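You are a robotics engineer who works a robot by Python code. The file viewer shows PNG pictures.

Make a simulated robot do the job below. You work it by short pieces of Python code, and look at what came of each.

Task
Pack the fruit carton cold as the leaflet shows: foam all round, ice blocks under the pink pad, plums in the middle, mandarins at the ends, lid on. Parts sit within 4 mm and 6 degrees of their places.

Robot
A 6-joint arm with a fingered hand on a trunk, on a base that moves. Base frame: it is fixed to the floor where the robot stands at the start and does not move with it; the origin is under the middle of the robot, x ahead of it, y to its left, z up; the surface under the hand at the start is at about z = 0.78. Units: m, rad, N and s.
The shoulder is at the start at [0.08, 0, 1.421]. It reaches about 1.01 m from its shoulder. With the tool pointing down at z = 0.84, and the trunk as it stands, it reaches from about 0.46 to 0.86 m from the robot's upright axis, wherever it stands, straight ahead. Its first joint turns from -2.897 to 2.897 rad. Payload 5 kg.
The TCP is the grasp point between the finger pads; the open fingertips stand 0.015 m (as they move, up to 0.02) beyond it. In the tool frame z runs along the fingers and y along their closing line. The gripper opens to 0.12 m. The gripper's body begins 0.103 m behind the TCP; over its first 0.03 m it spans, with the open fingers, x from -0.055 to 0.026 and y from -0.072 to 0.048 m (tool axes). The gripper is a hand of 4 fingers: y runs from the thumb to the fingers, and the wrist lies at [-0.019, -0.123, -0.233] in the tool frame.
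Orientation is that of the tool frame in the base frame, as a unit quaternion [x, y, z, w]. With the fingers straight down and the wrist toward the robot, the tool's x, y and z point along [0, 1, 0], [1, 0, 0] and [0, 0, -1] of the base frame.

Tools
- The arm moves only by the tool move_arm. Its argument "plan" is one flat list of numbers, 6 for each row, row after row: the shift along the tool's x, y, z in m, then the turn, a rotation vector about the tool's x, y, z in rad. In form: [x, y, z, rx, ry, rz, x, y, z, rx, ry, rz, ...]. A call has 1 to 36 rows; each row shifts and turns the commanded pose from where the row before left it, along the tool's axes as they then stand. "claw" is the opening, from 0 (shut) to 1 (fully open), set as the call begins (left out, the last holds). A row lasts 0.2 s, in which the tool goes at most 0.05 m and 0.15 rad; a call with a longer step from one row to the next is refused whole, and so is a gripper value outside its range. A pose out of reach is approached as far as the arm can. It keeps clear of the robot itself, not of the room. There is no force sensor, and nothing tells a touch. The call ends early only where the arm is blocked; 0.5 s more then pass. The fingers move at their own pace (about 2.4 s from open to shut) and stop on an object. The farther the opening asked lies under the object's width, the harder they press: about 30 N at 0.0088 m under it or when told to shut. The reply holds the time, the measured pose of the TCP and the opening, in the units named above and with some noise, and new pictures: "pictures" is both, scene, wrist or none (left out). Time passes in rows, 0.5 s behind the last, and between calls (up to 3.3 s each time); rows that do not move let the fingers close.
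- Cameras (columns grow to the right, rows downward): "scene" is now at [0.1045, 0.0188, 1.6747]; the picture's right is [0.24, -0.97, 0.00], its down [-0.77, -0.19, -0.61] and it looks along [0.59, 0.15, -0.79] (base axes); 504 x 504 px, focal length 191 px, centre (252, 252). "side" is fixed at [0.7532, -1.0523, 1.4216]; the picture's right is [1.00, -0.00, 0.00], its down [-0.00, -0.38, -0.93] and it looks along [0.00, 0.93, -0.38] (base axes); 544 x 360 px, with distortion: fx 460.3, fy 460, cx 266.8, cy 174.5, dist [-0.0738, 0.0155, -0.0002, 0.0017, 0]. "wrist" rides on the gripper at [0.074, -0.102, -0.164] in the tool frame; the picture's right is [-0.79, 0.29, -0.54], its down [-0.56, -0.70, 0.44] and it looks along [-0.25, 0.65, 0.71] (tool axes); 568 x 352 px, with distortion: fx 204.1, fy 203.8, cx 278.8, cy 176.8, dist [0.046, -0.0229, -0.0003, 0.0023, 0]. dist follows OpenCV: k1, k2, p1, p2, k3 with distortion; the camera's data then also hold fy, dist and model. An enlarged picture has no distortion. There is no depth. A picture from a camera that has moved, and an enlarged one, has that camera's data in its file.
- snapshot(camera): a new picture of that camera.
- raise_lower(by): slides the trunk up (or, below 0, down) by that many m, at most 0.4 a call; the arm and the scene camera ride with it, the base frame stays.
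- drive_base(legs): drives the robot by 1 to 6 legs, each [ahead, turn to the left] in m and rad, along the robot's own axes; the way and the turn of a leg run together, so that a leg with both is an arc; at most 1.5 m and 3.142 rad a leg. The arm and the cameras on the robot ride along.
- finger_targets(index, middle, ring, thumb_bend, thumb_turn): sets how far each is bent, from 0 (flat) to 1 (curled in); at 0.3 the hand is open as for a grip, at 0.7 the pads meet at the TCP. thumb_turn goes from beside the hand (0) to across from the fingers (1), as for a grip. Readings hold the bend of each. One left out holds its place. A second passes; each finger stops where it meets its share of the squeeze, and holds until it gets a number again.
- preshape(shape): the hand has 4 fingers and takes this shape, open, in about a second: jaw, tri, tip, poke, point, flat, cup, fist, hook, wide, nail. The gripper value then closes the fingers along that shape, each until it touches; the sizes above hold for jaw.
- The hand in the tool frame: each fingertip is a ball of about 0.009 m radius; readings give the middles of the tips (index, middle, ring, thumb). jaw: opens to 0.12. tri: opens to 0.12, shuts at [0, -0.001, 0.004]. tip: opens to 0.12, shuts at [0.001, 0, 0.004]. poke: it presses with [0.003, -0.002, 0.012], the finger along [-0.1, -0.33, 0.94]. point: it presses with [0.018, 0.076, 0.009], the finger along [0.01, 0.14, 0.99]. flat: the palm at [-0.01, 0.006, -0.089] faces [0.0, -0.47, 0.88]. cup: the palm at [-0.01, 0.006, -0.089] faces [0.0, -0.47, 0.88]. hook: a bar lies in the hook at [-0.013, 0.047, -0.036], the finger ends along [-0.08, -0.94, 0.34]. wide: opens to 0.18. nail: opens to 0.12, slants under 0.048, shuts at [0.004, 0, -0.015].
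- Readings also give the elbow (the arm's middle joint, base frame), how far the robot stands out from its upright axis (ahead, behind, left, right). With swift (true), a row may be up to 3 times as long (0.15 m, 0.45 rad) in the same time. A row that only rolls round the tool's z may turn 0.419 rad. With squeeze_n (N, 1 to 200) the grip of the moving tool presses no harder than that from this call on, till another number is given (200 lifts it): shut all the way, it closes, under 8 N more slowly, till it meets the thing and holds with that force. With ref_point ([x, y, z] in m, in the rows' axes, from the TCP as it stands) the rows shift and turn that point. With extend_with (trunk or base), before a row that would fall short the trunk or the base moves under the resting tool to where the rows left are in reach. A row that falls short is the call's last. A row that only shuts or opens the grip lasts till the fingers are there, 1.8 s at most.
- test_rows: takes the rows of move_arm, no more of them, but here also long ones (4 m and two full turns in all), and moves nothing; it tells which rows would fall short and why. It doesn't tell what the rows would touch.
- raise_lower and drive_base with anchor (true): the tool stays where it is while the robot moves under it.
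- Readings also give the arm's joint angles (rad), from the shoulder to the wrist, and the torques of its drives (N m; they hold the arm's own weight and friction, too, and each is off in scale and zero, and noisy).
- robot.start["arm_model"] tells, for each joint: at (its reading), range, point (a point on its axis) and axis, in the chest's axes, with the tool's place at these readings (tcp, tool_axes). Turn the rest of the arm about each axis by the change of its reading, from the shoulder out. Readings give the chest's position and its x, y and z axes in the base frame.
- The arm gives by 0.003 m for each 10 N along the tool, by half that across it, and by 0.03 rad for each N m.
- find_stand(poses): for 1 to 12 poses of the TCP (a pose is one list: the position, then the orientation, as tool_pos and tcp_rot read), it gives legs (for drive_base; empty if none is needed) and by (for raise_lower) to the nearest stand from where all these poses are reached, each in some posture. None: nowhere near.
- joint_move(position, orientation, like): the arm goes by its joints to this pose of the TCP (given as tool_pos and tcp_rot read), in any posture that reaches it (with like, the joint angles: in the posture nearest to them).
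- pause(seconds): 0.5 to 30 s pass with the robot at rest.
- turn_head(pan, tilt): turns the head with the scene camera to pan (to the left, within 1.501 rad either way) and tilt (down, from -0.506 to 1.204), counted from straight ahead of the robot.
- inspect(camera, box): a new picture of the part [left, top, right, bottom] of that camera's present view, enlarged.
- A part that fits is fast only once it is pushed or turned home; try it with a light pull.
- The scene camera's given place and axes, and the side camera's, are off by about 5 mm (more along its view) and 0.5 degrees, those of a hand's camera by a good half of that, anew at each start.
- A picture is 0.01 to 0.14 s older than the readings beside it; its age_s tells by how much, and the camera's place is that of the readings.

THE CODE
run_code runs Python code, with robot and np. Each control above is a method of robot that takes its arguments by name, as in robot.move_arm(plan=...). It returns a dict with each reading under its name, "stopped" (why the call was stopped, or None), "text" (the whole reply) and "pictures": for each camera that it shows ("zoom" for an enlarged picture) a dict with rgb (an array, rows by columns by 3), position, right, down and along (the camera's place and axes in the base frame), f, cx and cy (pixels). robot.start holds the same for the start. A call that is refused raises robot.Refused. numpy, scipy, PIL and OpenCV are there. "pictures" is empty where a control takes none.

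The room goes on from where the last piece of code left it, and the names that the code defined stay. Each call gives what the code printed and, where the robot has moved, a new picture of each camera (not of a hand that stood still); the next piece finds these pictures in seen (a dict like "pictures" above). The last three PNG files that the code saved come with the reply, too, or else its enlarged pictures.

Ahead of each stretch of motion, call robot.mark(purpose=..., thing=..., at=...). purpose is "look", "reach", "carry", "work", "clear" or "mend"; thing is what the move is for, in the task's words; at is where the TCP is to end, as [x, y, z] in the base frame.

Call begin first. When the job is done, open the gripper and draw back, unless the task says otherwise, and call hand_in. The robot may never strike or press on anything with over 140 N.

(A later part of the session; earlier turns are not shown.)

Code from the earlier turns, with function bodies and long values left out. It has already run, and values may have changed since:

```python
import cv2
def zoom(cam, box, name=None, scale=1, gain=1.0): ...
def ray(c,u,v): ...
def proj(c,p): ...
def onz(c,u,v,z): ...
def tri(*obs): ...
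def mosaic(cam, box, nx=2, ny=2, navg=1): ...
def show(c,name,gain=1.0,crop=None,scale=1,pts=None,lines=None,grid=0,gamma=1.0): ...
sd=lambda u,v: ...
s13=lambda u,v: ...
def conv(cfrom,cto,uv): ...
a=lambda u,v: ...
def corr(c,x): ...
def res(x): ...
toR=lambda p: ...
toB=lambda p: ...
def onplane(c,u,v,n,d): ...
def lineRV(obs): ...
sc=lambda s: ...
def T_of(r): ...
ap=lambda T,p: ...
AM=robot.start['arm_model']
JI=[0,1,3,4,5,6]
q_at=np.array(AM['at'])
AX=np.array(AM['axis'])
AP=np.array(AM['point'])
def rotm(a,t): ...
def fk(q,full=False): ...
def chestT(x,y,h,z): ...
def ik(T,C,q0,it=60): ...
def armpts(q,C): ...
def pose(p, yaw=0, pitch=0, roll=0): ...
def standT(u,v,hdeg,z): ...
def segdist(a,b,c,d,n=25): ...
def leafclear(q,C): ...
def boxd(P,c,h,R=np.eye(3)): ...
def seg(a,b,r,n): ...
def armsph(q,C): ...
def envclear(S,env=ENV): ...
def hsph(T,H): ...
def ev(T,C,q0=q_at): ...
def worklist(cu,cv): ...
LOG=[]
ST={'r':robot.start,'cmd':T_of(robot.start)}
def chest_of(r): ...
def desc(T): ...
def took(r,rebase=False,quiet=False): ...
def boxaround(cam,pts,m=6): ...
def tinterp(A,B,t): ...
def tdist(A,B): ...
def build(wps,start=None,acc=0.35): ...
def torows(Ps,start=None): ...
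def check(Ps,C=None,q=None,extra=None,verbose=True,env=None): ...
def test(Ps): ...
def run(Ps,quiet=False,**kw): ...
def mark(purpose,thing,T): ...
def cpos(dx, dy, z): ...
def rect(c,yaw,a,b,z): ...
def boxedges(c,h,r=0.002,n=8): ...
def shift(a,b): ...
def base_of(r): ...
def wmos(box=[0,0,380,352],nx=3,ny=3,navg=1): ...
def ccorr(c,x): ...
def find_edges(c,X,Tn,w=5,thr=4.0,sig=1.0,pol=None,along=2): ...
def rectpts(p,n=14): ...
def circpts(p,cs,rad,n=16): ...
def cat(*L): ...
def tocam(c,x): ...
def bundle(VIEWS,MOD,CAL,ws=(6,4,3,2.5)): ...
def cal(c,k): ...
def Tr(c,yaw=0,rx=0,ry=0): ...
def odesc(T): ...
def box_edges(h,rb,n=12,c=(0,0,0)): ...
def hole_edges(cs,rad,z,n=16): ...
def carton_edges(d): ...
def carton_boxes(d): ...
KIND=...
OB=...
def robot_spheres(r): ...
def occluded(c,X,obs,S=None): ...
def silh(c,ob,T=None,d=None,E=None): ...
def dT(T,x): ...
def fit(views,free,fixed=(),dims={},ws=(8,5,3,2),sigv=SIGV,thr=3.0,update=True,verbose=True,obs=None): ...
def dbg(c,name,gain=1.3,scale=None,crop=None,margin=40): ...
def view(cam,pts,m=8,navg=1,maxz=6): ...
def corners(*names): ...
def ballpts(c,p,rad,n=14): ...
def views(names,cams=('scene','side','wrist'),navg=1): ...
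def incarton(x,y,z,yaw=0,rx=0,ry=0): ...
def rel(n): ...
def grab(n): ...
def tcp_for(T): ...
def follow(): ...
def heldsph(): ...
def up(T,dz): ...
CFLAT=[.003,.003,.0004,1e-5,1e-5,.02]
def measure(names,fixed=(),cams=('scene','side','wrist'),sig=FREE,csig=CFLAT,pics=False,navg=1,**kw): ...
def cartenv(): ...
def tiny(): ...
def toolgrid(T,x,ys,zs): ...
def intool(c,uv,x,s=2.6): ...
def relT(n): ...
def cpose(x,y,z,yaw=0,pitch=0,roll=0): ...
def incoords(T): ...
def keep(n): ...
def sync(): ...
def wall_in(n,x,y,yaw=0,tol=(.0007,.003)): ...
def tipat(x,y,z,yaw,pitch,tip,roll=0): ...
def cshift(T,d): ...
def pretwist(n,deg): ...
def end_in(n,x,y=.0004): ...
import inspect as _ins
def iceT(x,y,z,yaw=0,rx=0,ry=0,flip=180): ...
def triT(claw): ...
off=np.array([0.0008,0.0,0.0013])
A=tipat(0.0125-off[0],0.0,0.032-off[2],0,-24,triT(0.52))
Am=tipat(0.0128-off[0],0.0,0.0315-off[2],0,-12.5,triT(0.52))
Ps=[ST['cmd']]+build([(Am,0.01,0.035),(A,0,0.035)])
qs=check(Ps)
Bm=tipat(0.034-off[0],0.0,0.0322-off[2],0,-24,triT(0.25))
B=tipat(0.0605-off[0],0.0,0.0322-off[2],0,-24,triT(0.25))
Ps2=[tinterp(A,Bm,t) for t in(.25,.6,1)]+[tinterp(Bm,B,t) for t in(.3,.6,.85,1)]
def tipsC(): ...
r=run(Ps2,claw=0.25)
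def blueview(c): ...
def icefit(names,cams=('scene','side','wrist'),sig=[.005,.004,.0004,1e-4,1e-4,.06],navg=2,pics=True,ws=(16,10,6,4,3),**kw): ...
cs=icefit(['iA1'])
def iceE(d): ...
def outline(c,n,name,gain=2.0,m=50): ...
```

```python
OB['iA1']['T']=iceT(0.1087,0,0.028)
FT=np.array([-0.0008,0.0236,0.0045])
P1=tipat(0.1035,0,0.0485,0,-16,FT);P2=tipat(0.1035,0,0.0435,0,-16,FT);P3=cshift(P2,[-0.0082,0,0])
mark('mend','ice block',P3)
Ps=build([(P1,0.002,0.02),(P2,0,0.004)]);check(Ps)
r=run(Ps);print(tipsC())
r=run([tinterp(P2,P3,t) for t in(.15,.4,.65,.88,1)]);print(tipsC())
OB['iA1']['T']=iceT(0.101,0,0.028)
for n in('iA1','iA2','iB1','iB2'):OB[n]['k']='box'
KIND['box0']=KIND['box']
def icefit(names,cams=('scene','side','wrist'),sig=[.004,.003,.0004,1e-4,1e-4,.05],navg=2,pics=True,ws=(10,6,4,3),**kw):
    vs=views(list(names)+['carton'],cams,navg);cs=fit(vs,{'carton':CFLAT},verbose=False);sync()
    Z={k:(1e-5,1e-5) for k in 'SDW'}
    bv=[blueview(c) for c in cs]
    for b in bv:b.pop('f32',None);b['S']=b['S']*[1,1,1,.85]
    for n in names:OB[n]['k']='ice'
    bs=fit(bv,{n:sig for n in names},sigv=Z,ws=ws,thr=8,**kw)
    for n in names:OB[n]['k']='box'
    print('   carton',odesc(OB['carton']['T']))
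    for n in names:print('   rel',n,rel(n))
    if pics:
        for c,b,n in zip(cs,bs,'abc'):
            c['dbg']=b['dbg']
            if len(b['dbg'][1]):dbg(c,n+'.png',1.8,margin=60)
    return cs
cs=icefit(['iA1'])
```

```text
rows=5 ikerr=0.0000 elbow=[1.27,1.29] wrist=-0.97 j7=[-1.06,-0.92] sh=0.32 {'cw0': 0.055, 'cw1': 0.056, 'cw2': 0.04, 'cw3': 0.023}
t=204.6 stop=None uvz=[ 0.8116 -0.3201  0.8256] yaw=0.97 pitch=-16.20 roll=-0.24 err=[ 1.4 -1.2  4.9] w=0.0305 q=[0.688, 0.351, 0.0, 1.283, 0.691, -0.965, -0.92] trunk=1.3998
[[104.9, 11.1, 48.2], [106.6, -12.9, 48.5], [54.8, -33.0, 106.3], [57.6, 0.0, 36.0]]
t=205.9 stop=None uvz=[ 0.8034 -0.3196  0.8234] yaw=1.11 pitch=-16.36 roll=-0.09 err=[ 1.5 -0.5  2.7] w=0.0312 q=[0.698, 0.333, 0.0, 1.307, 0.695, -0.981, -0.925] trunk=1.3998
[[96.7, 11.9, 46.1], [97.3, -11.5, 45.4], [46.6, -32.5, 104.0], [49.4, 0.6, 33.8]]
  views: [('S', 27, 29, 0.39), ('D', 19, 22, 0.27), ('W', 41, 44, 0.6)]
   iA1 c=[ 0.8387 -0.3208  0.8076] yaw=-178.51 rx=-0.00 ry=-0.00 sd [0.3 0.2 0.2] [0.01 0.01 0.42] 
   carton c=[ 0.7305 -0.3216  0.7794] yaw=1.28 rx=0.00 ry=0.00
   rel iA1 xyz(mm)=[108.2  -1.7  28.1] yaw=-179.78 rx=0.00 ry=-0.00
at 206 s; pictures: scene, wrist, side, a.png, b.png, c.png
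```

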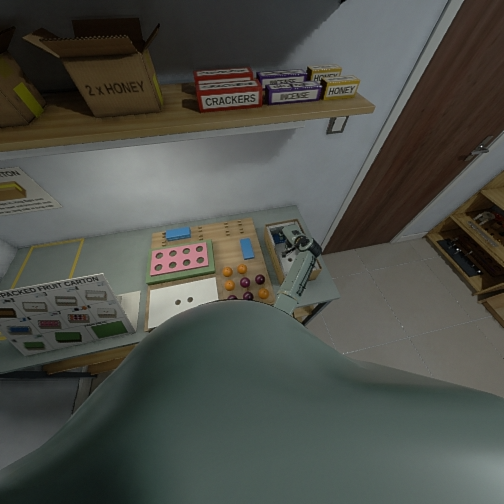

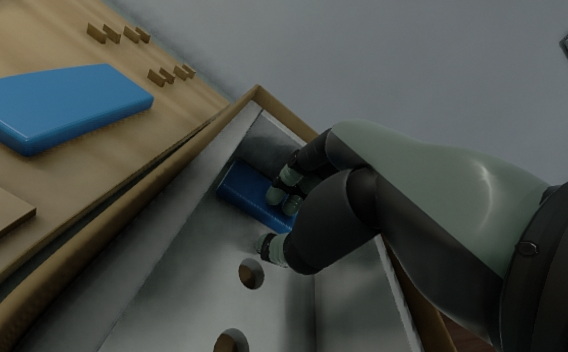

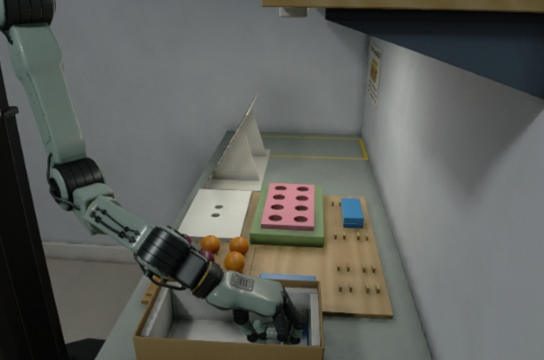

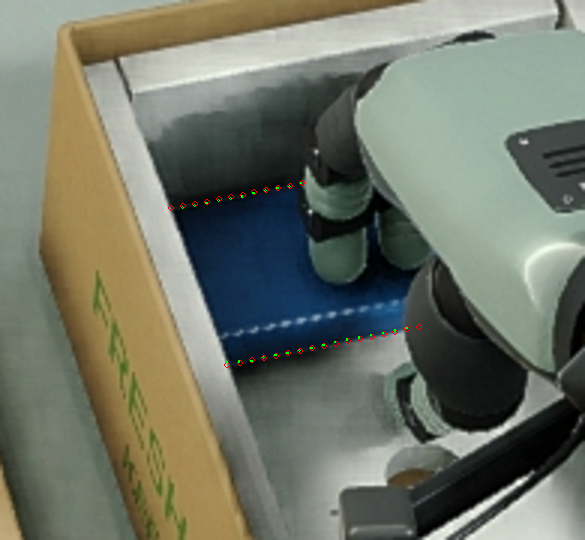

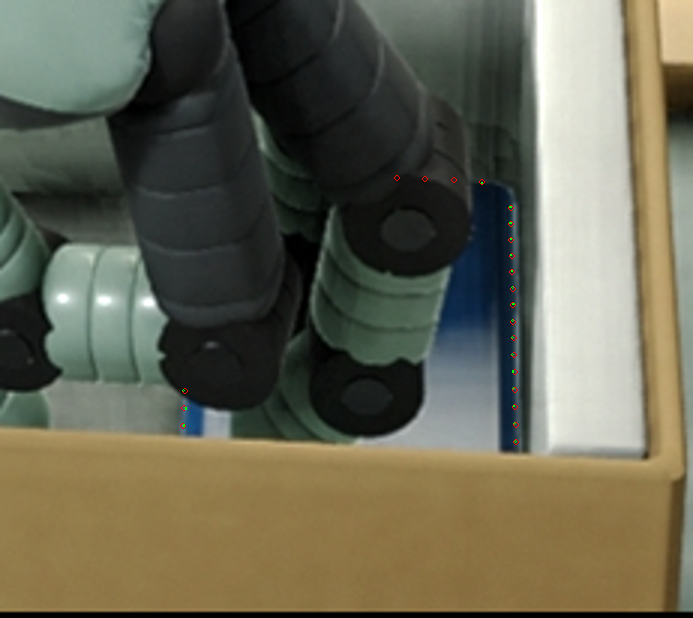

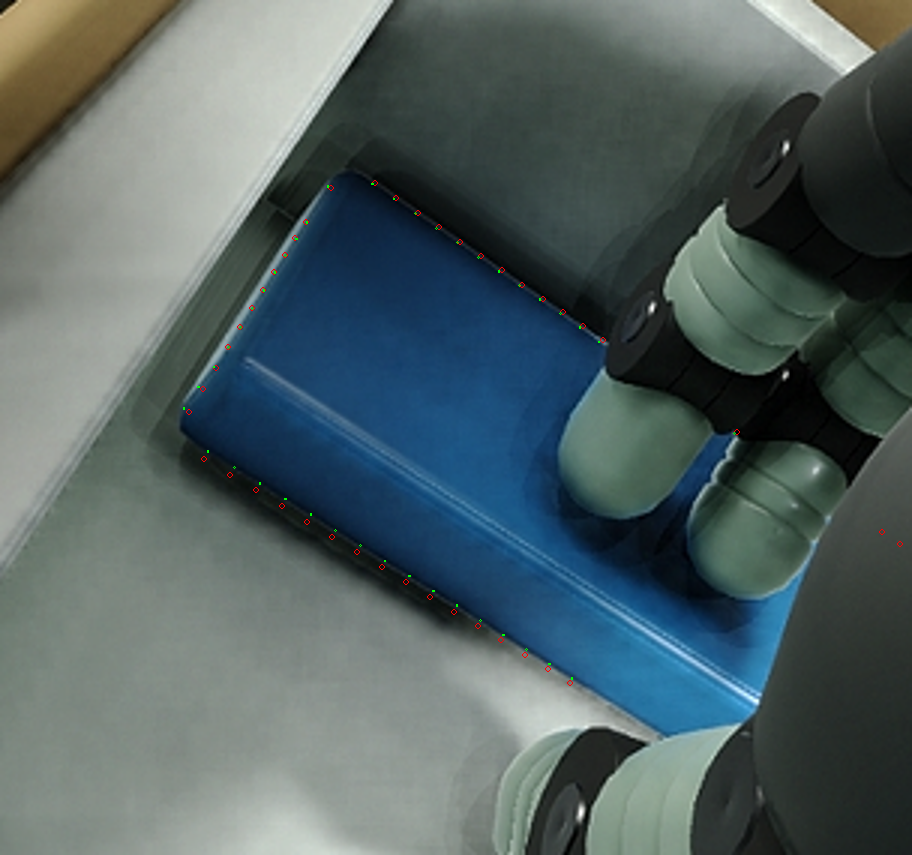

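```python
for l in LOG[-6:]:
    print(l['clock'],l['joint torques'],l['fingertips'],l['bend'],l['chest position'][2])
def jac(r):
    q=np.array(r['joint angles']);C=chest_of(r);Tc,pts,axs=fk(q,True);p=Tc[:3,3]
    return (np.cross(axs,p-pts)@C[:3,:3].T)
print(JI,jac(LOG[-1]).round(3))
c=cal(mosaic('wrist',[255,175,315,230],1,1,4),'W')
T=T_of(ST['r']);ft=np.array(ST['r']['fingertips'])
show(c,'a.png',2.5,scale=2.2,pts=np.vstack([ballpts(c,ap(T,f),r_) for f,r_ in zip(ft[[0,1]],(.009,.009))]))
c=view('scene',corners('iA1'),m=2,navg=4);show(c,'b.png',2.2,scale=2)
```

```text
197.1 [0.03, 22.33, 0.38, 8.49, 0.72, 1.27, 0.38] [[0.0127, 0.0327, 0.0048], [-0.0112, 0.0326, 0.0031], [-0.0327, -0.0066, -0.0753], [-0.0001, -0.0379, 0.004]] [0.54, 0.54, 1.0, 0.52, 1.0] 1.4013
198.8 [1.05, 20.57, 0.55, 8.39, 0.73, 0.85, 0.26] [[0.0113, 0.033, 0.0044], [-0.0125, 0.0327, 0.0052], [-0.0327, -0.0066, -0.0753], [-0.0001, -0.0379, 0.004]] [0.54, 0.54, 1.0, 0.53, 1.0] 1.4014
201.4 [0.0, 18.14, -0.21, 8.23, 1.14, 0.78, 0.32] [[0.0108, 0.0399, 0.0052], [-0.0103, 0.04, 0.005], [-0.0326, -0.0077, -0.0662], [-0.0005, -0.0419, 0.0035]] [0.49, 0.49, 0.95, 0.49, 1.0] 1.4013
203.3 [0.34, 18.78, -0.6, 8.71, 1.25, 1.0, 0.38] [[0.0109, 0.0233, 0.0046], [-0.0125, 0.024, 0.0043], [-0.033, -0.0082, -0.0649], [0.0005, -0.0244, 0.0037]] [0.6, 0.6, 0.95, 0.6, 1.0] 1.4013
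204.6 [-0.4, 15.55, -0.13, 6.18, 0.41, 0.04, 0.35] [[0.0117, 0.0235, 0.0047], [-0.0123, 0.0253, 0.005], [-0.033, -0.0082, -0.0649], [0.0003, -0.0253, 0.0032]] [0.6, 0.6, 0.95, 0.6, 1.0] 1.3998
205.9 [1.49, 16.89, -0.36, 5.58, 0.14, 0.17, 0.4] [[0.0117, 0.0235, 0.0047], [-0.0117, 0.0239, 0.0056], [-0.033, -0.0082, -0.0649], [0.0003, -0.0253, 0.0032]] [0.6, 0.6, 0.95, 0.59, 1.0] 1.3998
[0, 1, 3, 4, 5, 6] [[-0.365 -0.538 -0.   ]
 [ 0.399 -0.416  0.636]
 [ 0.141 -0.148  0.466]
 [ 0.136  0.143  0.136]
 [ 0.109 -0.217  0.101]
 [ 0.015  0.041  0.016]]
at 206 s; pictures: a.png, b.png
```

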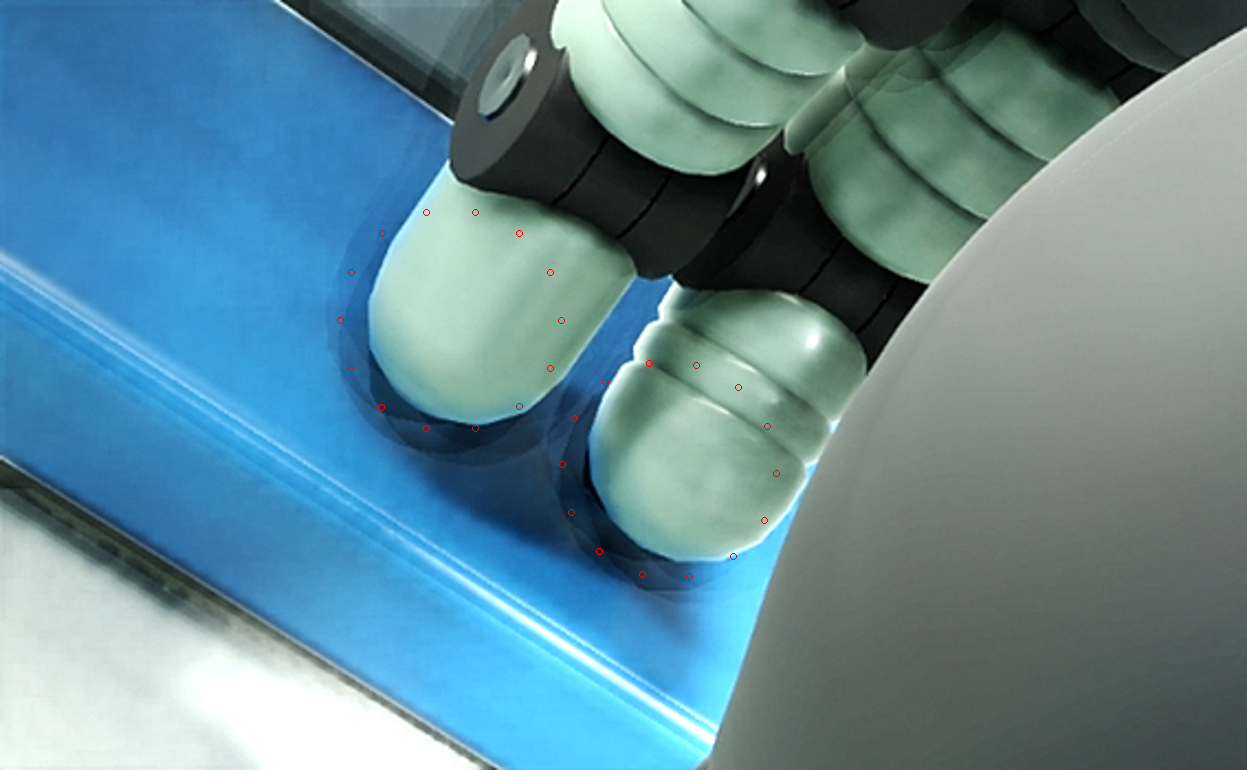

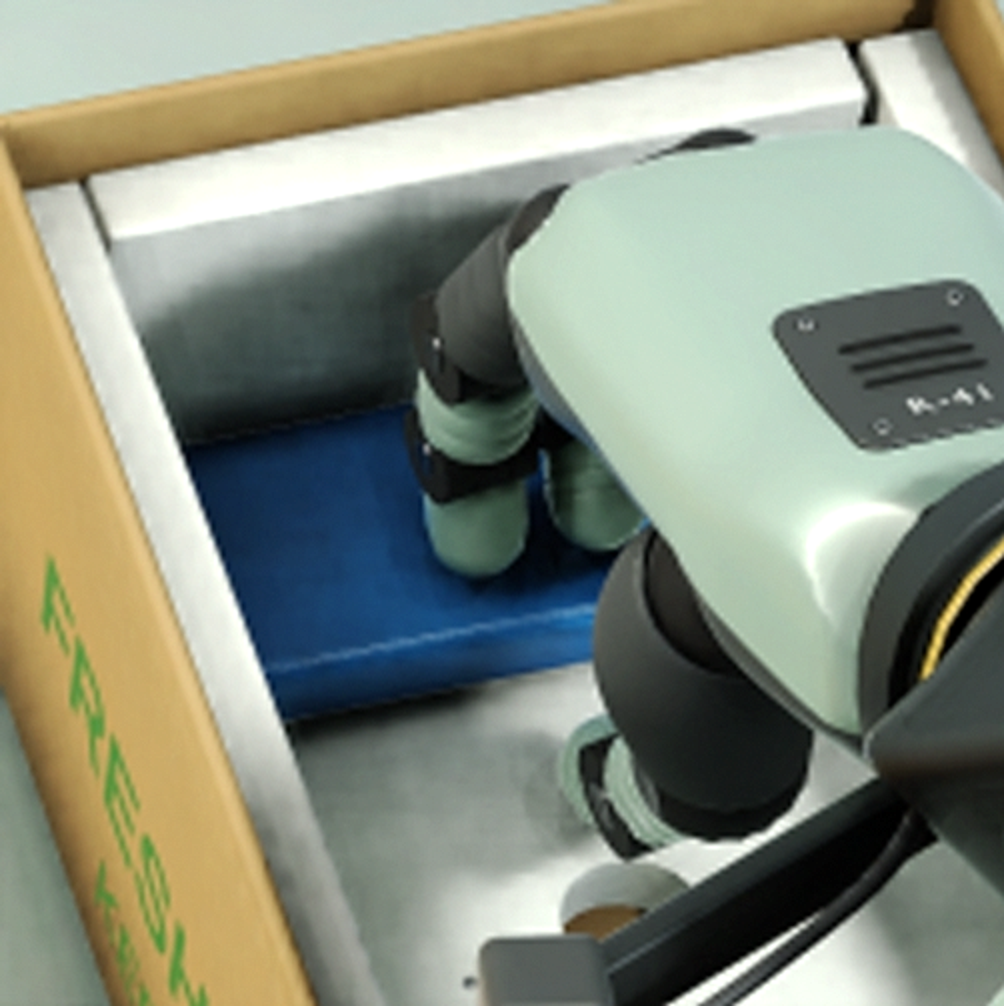

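```python
P4=cpose(0.008,0,0.056,0,-4)
mark('mend','ice block',P4)
Ps=build([(cshift(ST['cmd'],[-0.004,0,0.012]),0.008,0.02),(P4,0,0.035)]);check(Ps)
r=run(Ps)
r=took(robot.finger_targets(index=0.2,middle=0.2));print(r['fingertips'],r['bend'],tipsC())
c=view('side',corners('carton'),m=25,navg=1);show(c,'a.png',1.5)
cs=icefit(['iA1'],pics=False)
```

```text
rows=5 ikerr=0.0000 elbow=[1.33,1.49] wrist=-1.27 j7=[-0.91,-0.78] sh=0.30 {'cw0': 0.071, 'cw1': 0.07, 'cw2': 0.044, 'cw3': 0.046}
t=207.3 stop=None uvz=[ 0.7395 -0.3218  0.836 ] yaw=1.06 pitch=-4.30 roll=-0.07 err=[ 1.1 -0.4  0.6] w=0.0308 q=[0.726, 0.297, 0.0, 1.496, 0.494, -1.264, -0.78] trunk=1.3998
t=208.6 stop=None uvz=[ 0.7398 -0.3218  0.8362] yaw=1.23 pitch=-4.22 roll=-0.16 err=[ 1.4 -0.4  0.8] w=0.0873 q=[0.726, 0.298, 0.0, 1.494, 0.494, -1.265, -0.78] trunk=1.3998
[[0.0085, 0.0771, 0.0005], [-0.0148, 0.077, 0.0064], [-0.033, -0.0082, -0.0649], [-0.0002, -0.0253, 0.0031]] [0.27, 0.26, 0.95, 0.5, 1.0] [[86.3, 8.0, 61.9], [86.6, -15.3, 56.1], [-3.6, -33.3, 121.0], [-15.6, -0.7, 51.8]]
  views: [('S', 36, 36, 0.47), ('D', 23, 23, 0.19), ('W', 42, 58, 0.7)]
   iA1 c=[ 0.8392 -0.3208  0.8077] yaw=-178.07 rx=-0.00 ry=-0.00 sd [0.2 0.5 0.2] [0.01 0.01 0.29] 
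   carton c=[ 0.7306 -0.3216  0.7795] yaw=1.33 rx=0.00 ry=0.00
   rel iA1 xyz(mm)=[108.6  -1.8  28.2] yaw=-179.40 rx=0.00 ry=-0.00
at 209 s; pictures: scene, wrist, side, a.png
```

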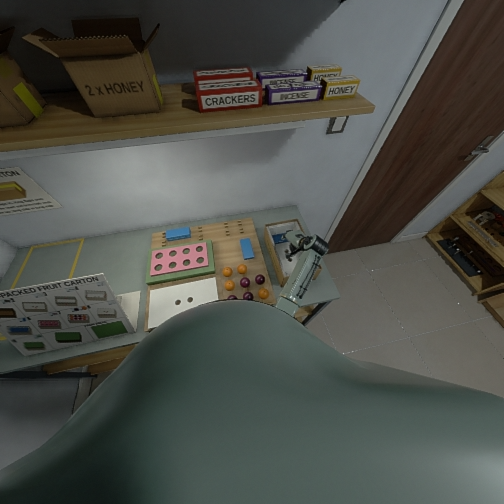

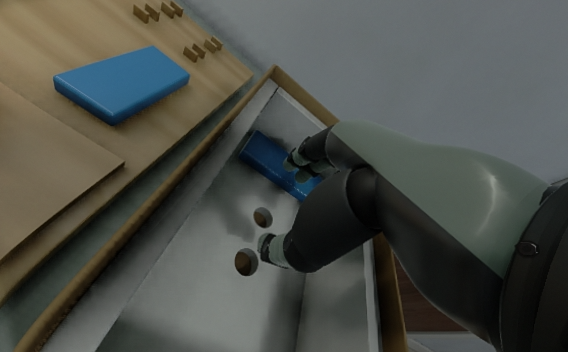

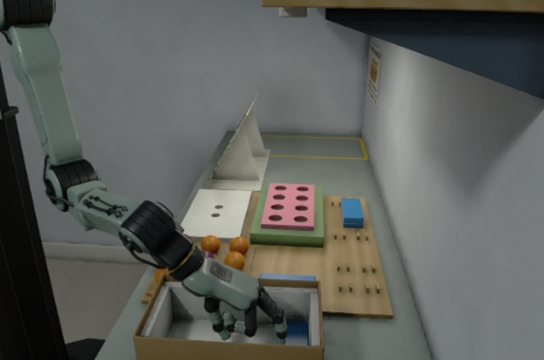

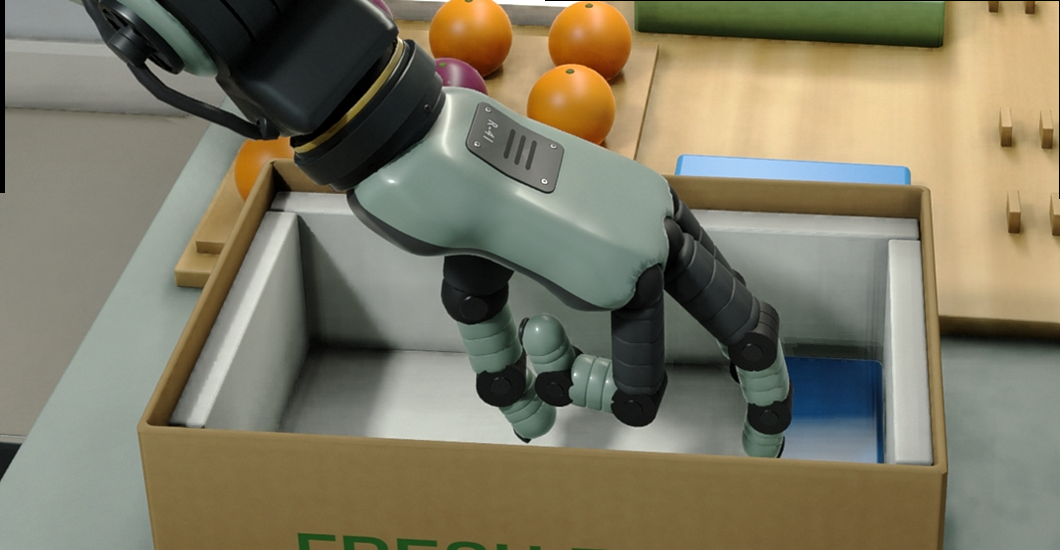

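```python
s=robot.snapshot(camera='side');print([k for k in s.keys()])
FT=np.array(s['fingertips'][1]) if 'fingertips' in s else np.array(ST['r']['fingertips'][1]);print(FT)
c=view('side',ap(OB['carton']['T'],[[0.05,-.02,.03],[.14,.02,.12]]),m=15,navg=2)
T=T_of(ST['r']);show(c,'a.png',1.8,scale=1.5,pts=ballpts(c,ap(T,FT),.009))
```

```text
['stopped', 'text', 'taken', 'pictures']
[-0.0148  0.077   0.0064]
at 209 s; pictures: a.png
```

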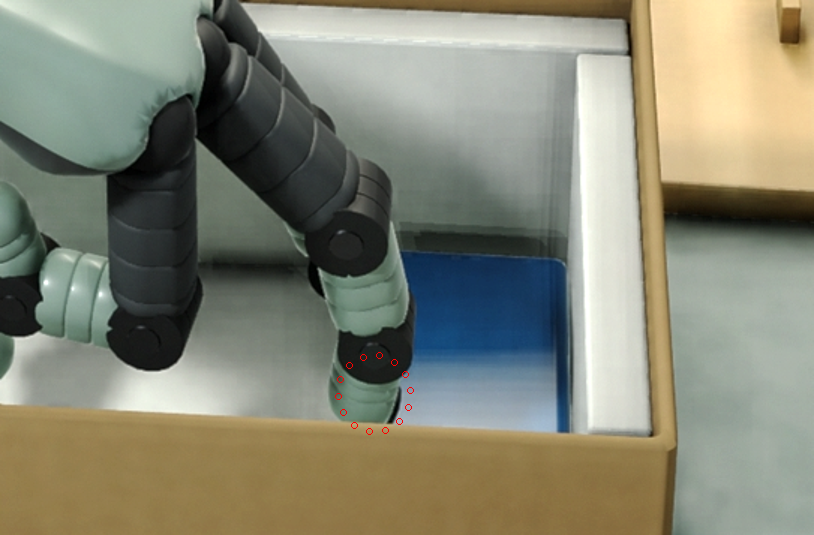

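```python
P1=tipat(0.108,-0.001,0.051,0,-7.5,FT);P2=tipat(0.108,-0.001,0.0420,0,-7.5,FT);P3=cshift(P2,[-0.0085,0.0005,0])
mark('mend','ice block',P3)
Ps=build([(P1,0.003,0.02),(P2,0,0.005)]);check(Ps)
Ps+=[tinterp(P2,P3,t) for t in(.1,.35,.62,.87,1)]
r=run(Ps);print(tipsC(),r['joint torques'],r['fingertips'])
OB['iA1']['T']=iceT(0.103,-0.001,0.028)
cs=icefit(['iA1'])
```

```text
rows=4 ikerr=0.0000 elbow=[1.42,1.48] wrist=-1.23 j7=[-0.81,-0.79] sh=0.29 {'cw0': 0.07, 'cw2': 0.049, 'cw3': 0.053}
t=210.8 stop=None uvz=[ 0.7528 -0.3054  0.8192] yaw=1.22 pitch=-7.71 roll=-0.11 err=[0.2 1.4 1.4] w=0.0953 q=[0.702, 0.272, 0.0, 1.459, 0.538, -1.157, -0.806] trunk=1.3998
[[105.7, 25.2, 54.5], [111.4, 1.9, 50.9], [5.7, -17.2, 103.0], [-2.1, 15.5, 33.3]] [0.42, 17.2, 0.07, 9.3, 0.87, 1.13, 0.48] [[0.0097, 0.0843, -0.0035], [-0.0136, 0.0895, 0.0009], [-0.033, -0.0082, -0.0649], [-0.0002, -0.0253, 0.0031]]
  views: [('S', 21, 24, 0.39), ('D', 31, 33, 0.54), ('W', 45, 53, 0.42)]
   iA1 c=[ 0.8391 -0.3239  0.8076] yaw=-178.75 rx=-0.00 ry=-0.00 sd [0.2 0.2 0.2] [0.01 0.01 0.36] 
   carton c=[ 0.7306 -0.3214  0.7793] yaw=1.32 rx=0.00 ry=0.00
   rel iA1 xyz(mm)=[108.5  -5.1  28.3] yaw=179.92 rx=-0.00 ry=-0.00
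at 211 s; pictures: scene, wrist, side, a.png, b.png, c.png
```

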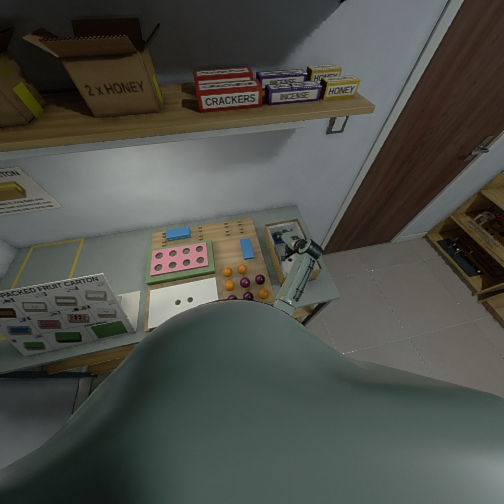

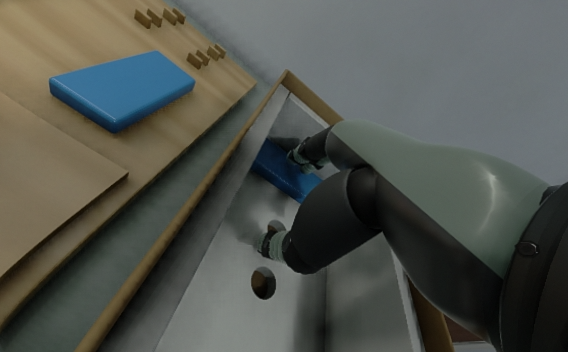

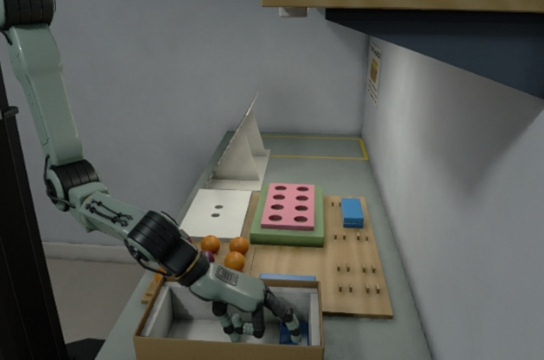

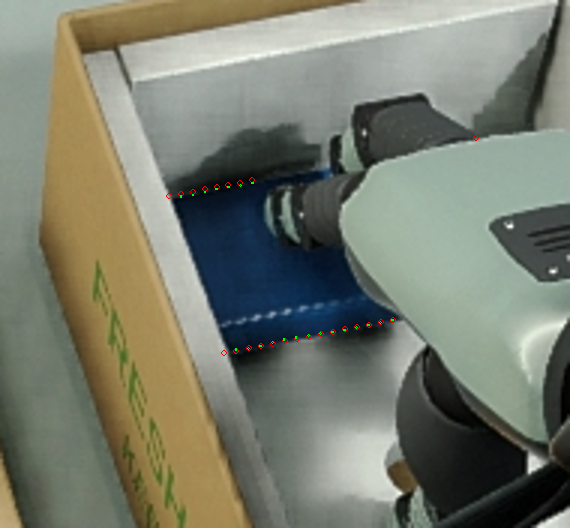

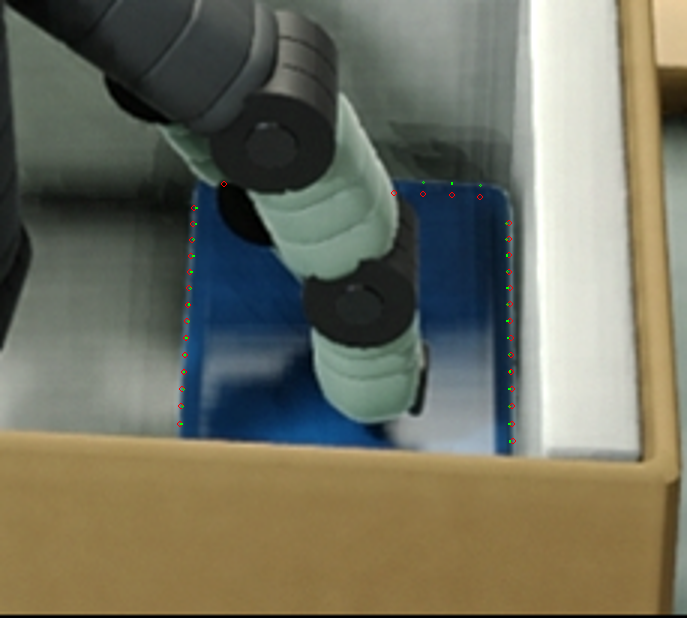

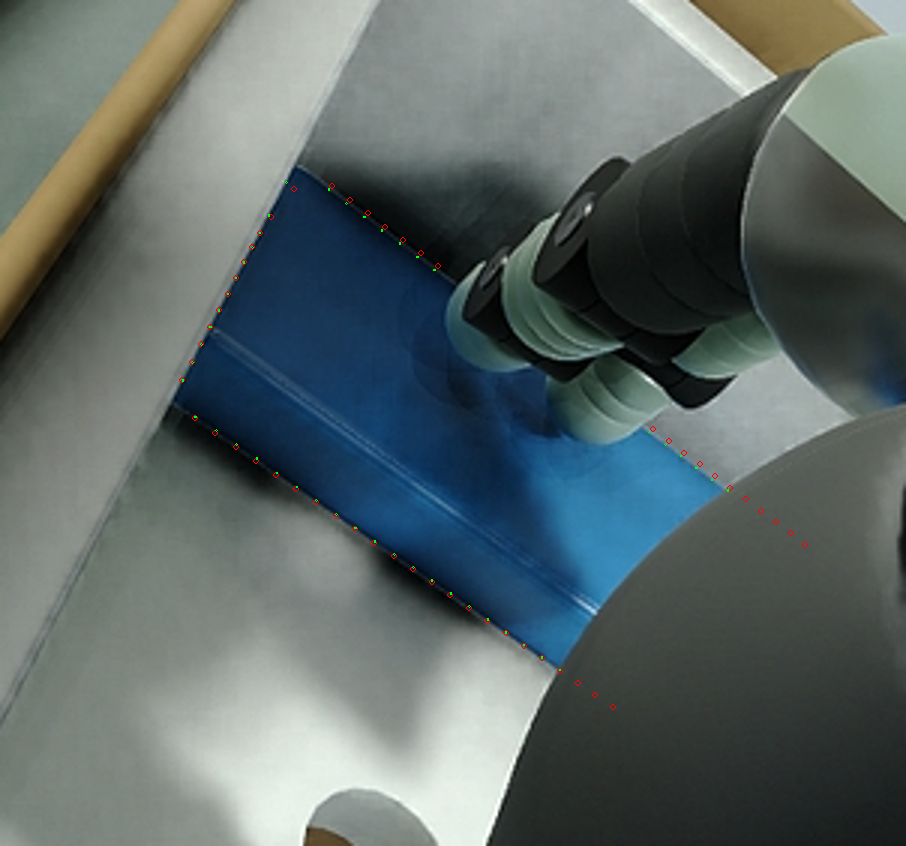

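```python
OB['iA1']['T']=iceT(0.1085,-0.001,0.028)
FT=np.array(ST['r']['fingertips'][1])
P2=tipat(0.111,-0.002,0.0415,0,-3,FT);P3=cshift(P2,[-0.0085,0.0003,0])
mark('mend','ice block',P3)
Ps=build([(P2,0,0.012)]);check(Ps)
Ps+=[tinterp(P2,P3,t) for t in(.1,.35,.62,.87,1)]
r=run(Ps);print(tipsC(),r['joint torques'],r['fingertips'])
OB['iA1']['T']=iceT(0.104,-0.001,0.028)
cs=icefit(['iA1'],sig=[.004,.001,.0004,1e-4,1e-4,.05])
```

```text
rows=3 ikerr=0.0000 elbow=[1.43,1.44] wrist=-1.22 j7=[-0.80,-0.77] sh=0.29 {'cw0': 0.07, 'cw2': 0.048, 'cw3': 0.053}
t=212.9 stop=None uvz=[ 0.7446 -0.3099  0.82  ] yaw=1.07 pitch=-3.83 roll=-0.42 err=[ 1.2 -0.7  2.9] w=0.0953 q=[0.698, 0.288, 0.0, 1.468, 0.476, -1.22, -0.771] trunk=1.3998
[[98.2, 20.5, 49.7], [100.2, -0.3, 45.7], [1.6, -21.3, 105.1], [-10.8, 11.0, 35.9]] [0.32, 14.85, 0.0, 6.89, 0.35, 0.09, 0.36] [[0.0097, 0.0843, -0.0035], [-0.011, 0.0861, 0.0008], [-0.033, -0.0082, -0.0649], [-0.0002, -0.0253, 0.0031]]
  views: [('S', 28, 29, 0.42), ('D', 31, 32, 0.36), ('W', 48, 59, 0.43)]
   iA1 c=[ 0.8388 -0.3213  0.8074] yaw=-178.60 rx=-0.00 ry=-0.00 sd [0.2 0.2 0.2] [0.01 0.01 0.29] 
   carton c=[ 0.7305 -0.3216  0.7795] yaw=1.32 rx=0.00 ry=0.00
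   rel iA1 xyz(mm)=[108.2  -2.2  27.9] yaw=-179.92 rx=-0.00 ry=-0.00
at 213 s; pictures: scene, wrist, side, a.png, b.png, c.png
```

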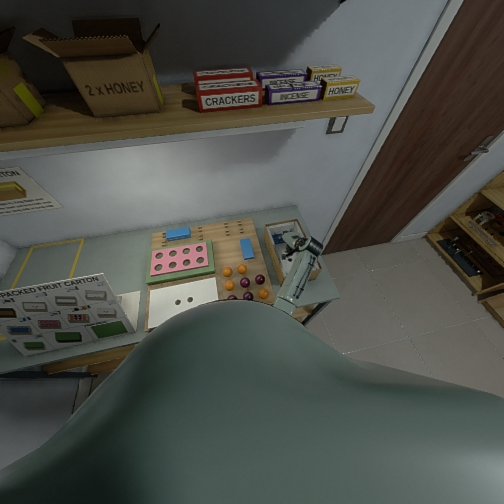

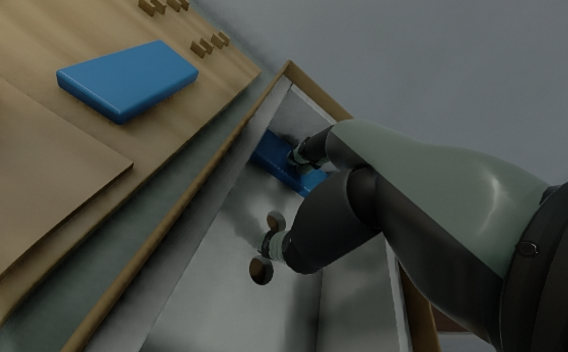

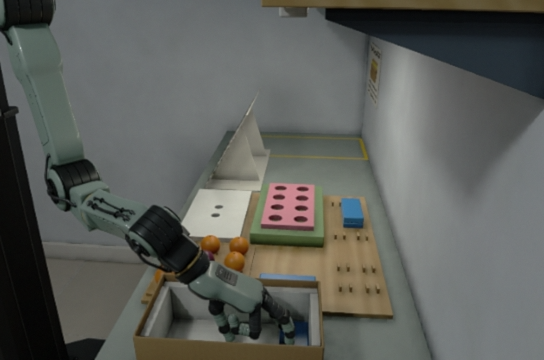

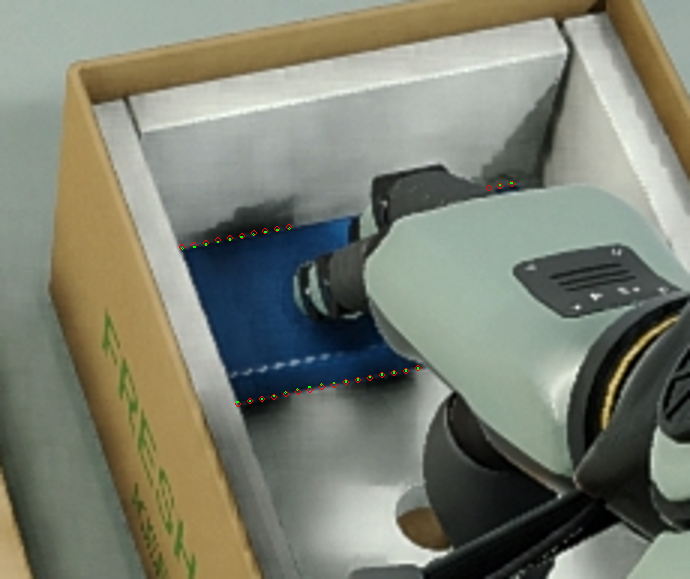

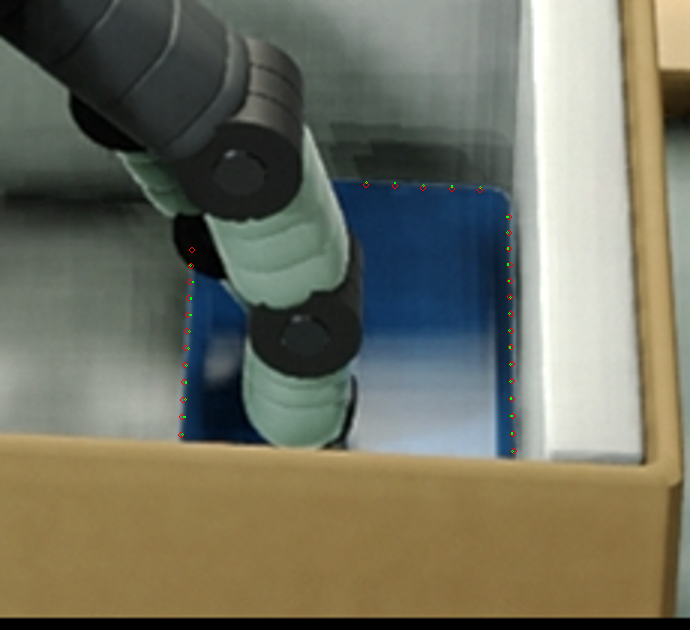

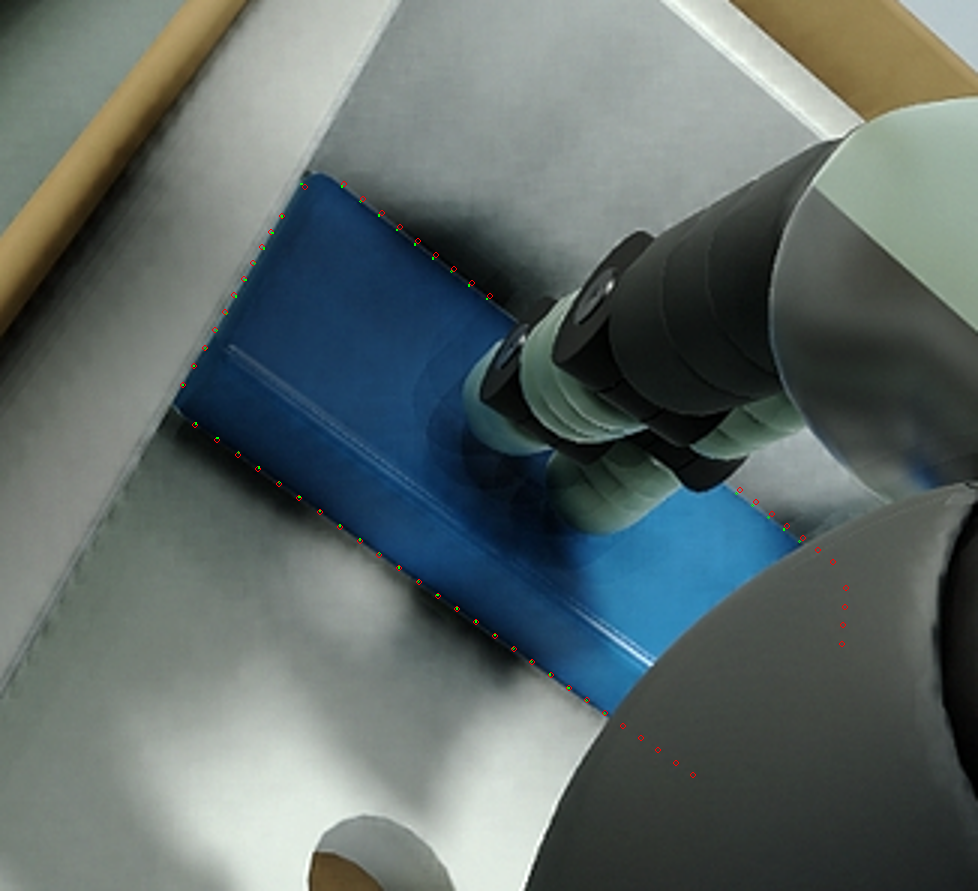

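```python
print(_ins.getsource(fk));print(len(LOG))
def linkR(q):
    # rotation of each link in the chest frame
    q0=np.array([j['at'] for j in AM['joints']]) if 'joints' in AM else None
    return q0
print(type(AM),AM.keys() if isinstance(AM,dict) else None)
```

```text
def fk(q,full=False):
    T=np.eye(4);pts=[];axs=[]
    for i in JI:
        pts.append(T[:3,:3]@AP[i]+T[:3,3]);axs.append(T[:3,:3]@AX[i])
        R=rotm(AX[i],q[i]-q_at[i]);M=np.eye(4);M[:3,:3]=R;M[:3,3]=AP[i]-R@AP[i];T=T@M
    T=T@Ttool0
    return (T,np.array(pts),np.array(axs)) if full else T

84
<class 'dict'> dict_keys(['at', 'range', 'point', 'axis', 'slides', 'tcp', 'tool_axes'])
at 213 s; pictures: none, as the robot has not moved
```

```python
def gfeat(q):
    T=np.eye(4);Ts=[];pts=[];axs=[]
    for i in JI:
        pts.append(T[:3,:3]@AP[i]+T[:3,3]);axs.append(T[:3,:3]@AX[i])
        R=rotm(AX[i],q[i]-q_at[i]);M=np.eye(4);M[:3,:3]=R;M[:3,3]=AP[i]-R@AP[i];T=T@M;Ts.append(T.copy())
    F=[]
    for j in range(6):
        f=[1.0]
        for k in range(max(j,1),6):
            f+=list(np.cross(axs[j],Ts[k][:3,:3].T)[:,2])
        F.append(np.array(f))
    return F
Qs=[np.array(l['joint angles']) for l in LOG if 'joint torques' in l];Tq=np.array([l['joint torques'] for l in LOG if 'joint torques' in l])[:,JI]
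FF=[gfeat(q) for q in Qs];GW=[];GS=[]
for j in range(6):
    A=np.array([f[j] for f in FF]);y=Tq[:,j];w=np.ones(len(y));w[[-1,-5,-6]]=0
    for it in range(20):
        x=np.linalg.solve((A.T*w)@A+1e-4*np.eye(A.shape[1]),(A.T*w)@y);e=y-A@x;s=1.48*np.median(np.abs(e));w=1/(1+(e/(2*s))**2);w[[-1,-5,-6]]=0
    GW.append(x);GS.append(s)
print(np.round(GS,2))
def force(r,p=(0,0,0)):
    q=np.array(r['joint angles']);C=chest_of(r);Tc,pts,axs=fk(q,True);P=ap(Tc,np.array(p,float))
    J=np.cross(axs,P-pts)@C[:3,:3].T@OB['carton']['T'][:3,:3];e=np.array(r['joint torques'])[JI]-np.array([f@x for f,x in zip(gfeat(q),GW)])
    Wt=1/np.array(GS);Jw=-J*Wt[:,None];F=np.linalg.lstsq(Jw,e*Wt,rcond=None)[0]
    return F.round(1),np.sqrt(np.diag(np.linalg.inv(Jw.T@Jw))).round(1),(e*Wt-Jw@F).round(1)
for l in LOG[-12:]:print(l['clock'],force(l,l['fingertips'][1]))
```

```text
[0.45 0.79 0.55 0.1  0.13 0.07]
191.3 (array([ 0.4, -0.4, -0. ]), array([0.5, 0.6, 0.9]), array([-0.3, -0.4,  0.1, -0.2,  0.2, -1.5]))
193.0 (array([ 0.2, -0.1, -1.2]), array([0.5, 0.6, 0.9]), array([ 0.7,  0.2,  0.7,  0.4, -0.2,  0.2]))
197.1 (array([-0.6, -0.1,  0.1]), array([0.9, 0.4, 1. ]), array([-0.5,  0.6, -0.1, -0.3, -0.2,  0.6]))
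198.8 (array([ 1.8, -0.2, -1.3]), array([1. , 0.4, 1.2]), array([ 0.2, -0.1, -0.1,  0.3, -0. , -1.1]))
201.4 (array([-0.8, -0.5,  0.4]), array([1.3, 0.4, 0.9]), array([ 0.2,  1.2, -0.5, -0. , -0.5, -0.8]))
203.3 (array([-0.4, -0.2, -0.5]), array([1.4, 0.4, 0.9]), array([ 0.2, -0.7, -0.4,  0.4,  0.3, -0. ]))
204.6 (array([ 0.6, -1.6,  4.9]), array([1.3, 0.4, 1. ]), array([-0.3, -0. ,  0.5, -0.2, -0.1, -0.3]))
205.9 (array([ 2.9, -0.3,  3.6]), array([1.3, 0.4, 1. ]), array([ 0.5,  1.7, -1.4,  0.1, -0.4,  1. ]))
207.3 (array([ 1. , -0.1, -0.9]), array([1. , 0.4, 1.1]), array([ 0.4,  1. , -1. ,  0.1, -0.2,  0.4]))
208.6 (array([-0.5,  0.2, -0. ]), array([1.1, 0.4, 1. ]), array([-0.5,  0.9,  0.1, -0.3, -0.3, -0.1]))
210.8 (array([ 0.5,  0.1, -0.6]), array([1.3, 0.4, 1. ]), array([-0.5, -0.8,  1. , -0.2, -0.1,  1.9]))
212.9 (array([ 2. , -1.1,  2.5]), array([1.2, 0.4, 1. ]), array([-0.3, -0. ,  0.4, -0.1, -0.2,  1. ]))
at 213 s; pictures: none, as the robot has not moved
```

```python
P2=cshift(ST['cmd'],[0,0,-0.007]);P3=cshift(P2,[-0.009,0.0005,0])
mark('mend','ice block',P3)
Ps=[tinterp(ST['cmd'],P2,t) for t in(.5,1)]+[tinterp(P2,P3,t) for t in(.1,.35,.62,.87,1)]
r=run(Ps);print(tipsC(),r['fingertips'],force(r,r['fingertips'][1]))
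OB['iA1']['T']=iceT(0.104,-0.001,0.028)
cs=icefit(['iA1'],sig=[.004,.001,.0004,1e-4,1e-4,.05])
```

```text
t=214.8 stop=None uvz=[ 0.7366 -0.3078  0.8179] yaw=1.90 pitch=-5.21 roll=-0.64 err=[2.2 1.1 7.8] w=0.0954 q=[0.712, 0.265, 0.0, 1.48, 0.508, -1.206, -0.81] trunk=1.4009
[[89.9, 24.2, 49.5], [96.7, -4.4, 45.4], [-7.4, -18.8, 102.7], [-18.5, 13.2, 33.1]] [[0.0097, 0.0843, -0.0035], [-0.0189, 0.0904, 0.0015], [-0.033, -0.0082, -0.0649], [-0.0002, -0.0253, 0.0031]] (array([2.5, 3.6, 7.8]), array([1.2, 0.4, 1. ]), array([-0.2, -0.6,  0.5, -0. ,  0. ,  0.9]))
  views: [('S', 37, 42, 0.63), ('D', 29, 29, 0.2), ('W', 45, 60, 1.19)]
   iA1 c=[ 0.8388 -0.3218  0.8076] yaw=-178.90 rx=-0.00 ry=-0.00 sd [0.2 0.4 0.2] [0.01 0.01 0.31] 
   carton c=[ 0.7306 -0.3217  0.7794] yaw=1.30 rx=0.00 ry=0.00
   rel iA1 xyz(mm)=[108.1  -2.6  28.2] yaw=179.79 rx=-0.00 ry=-0.00
at 215 s; pictures: scene, wrist, side, a.png, b.png, c.png
```

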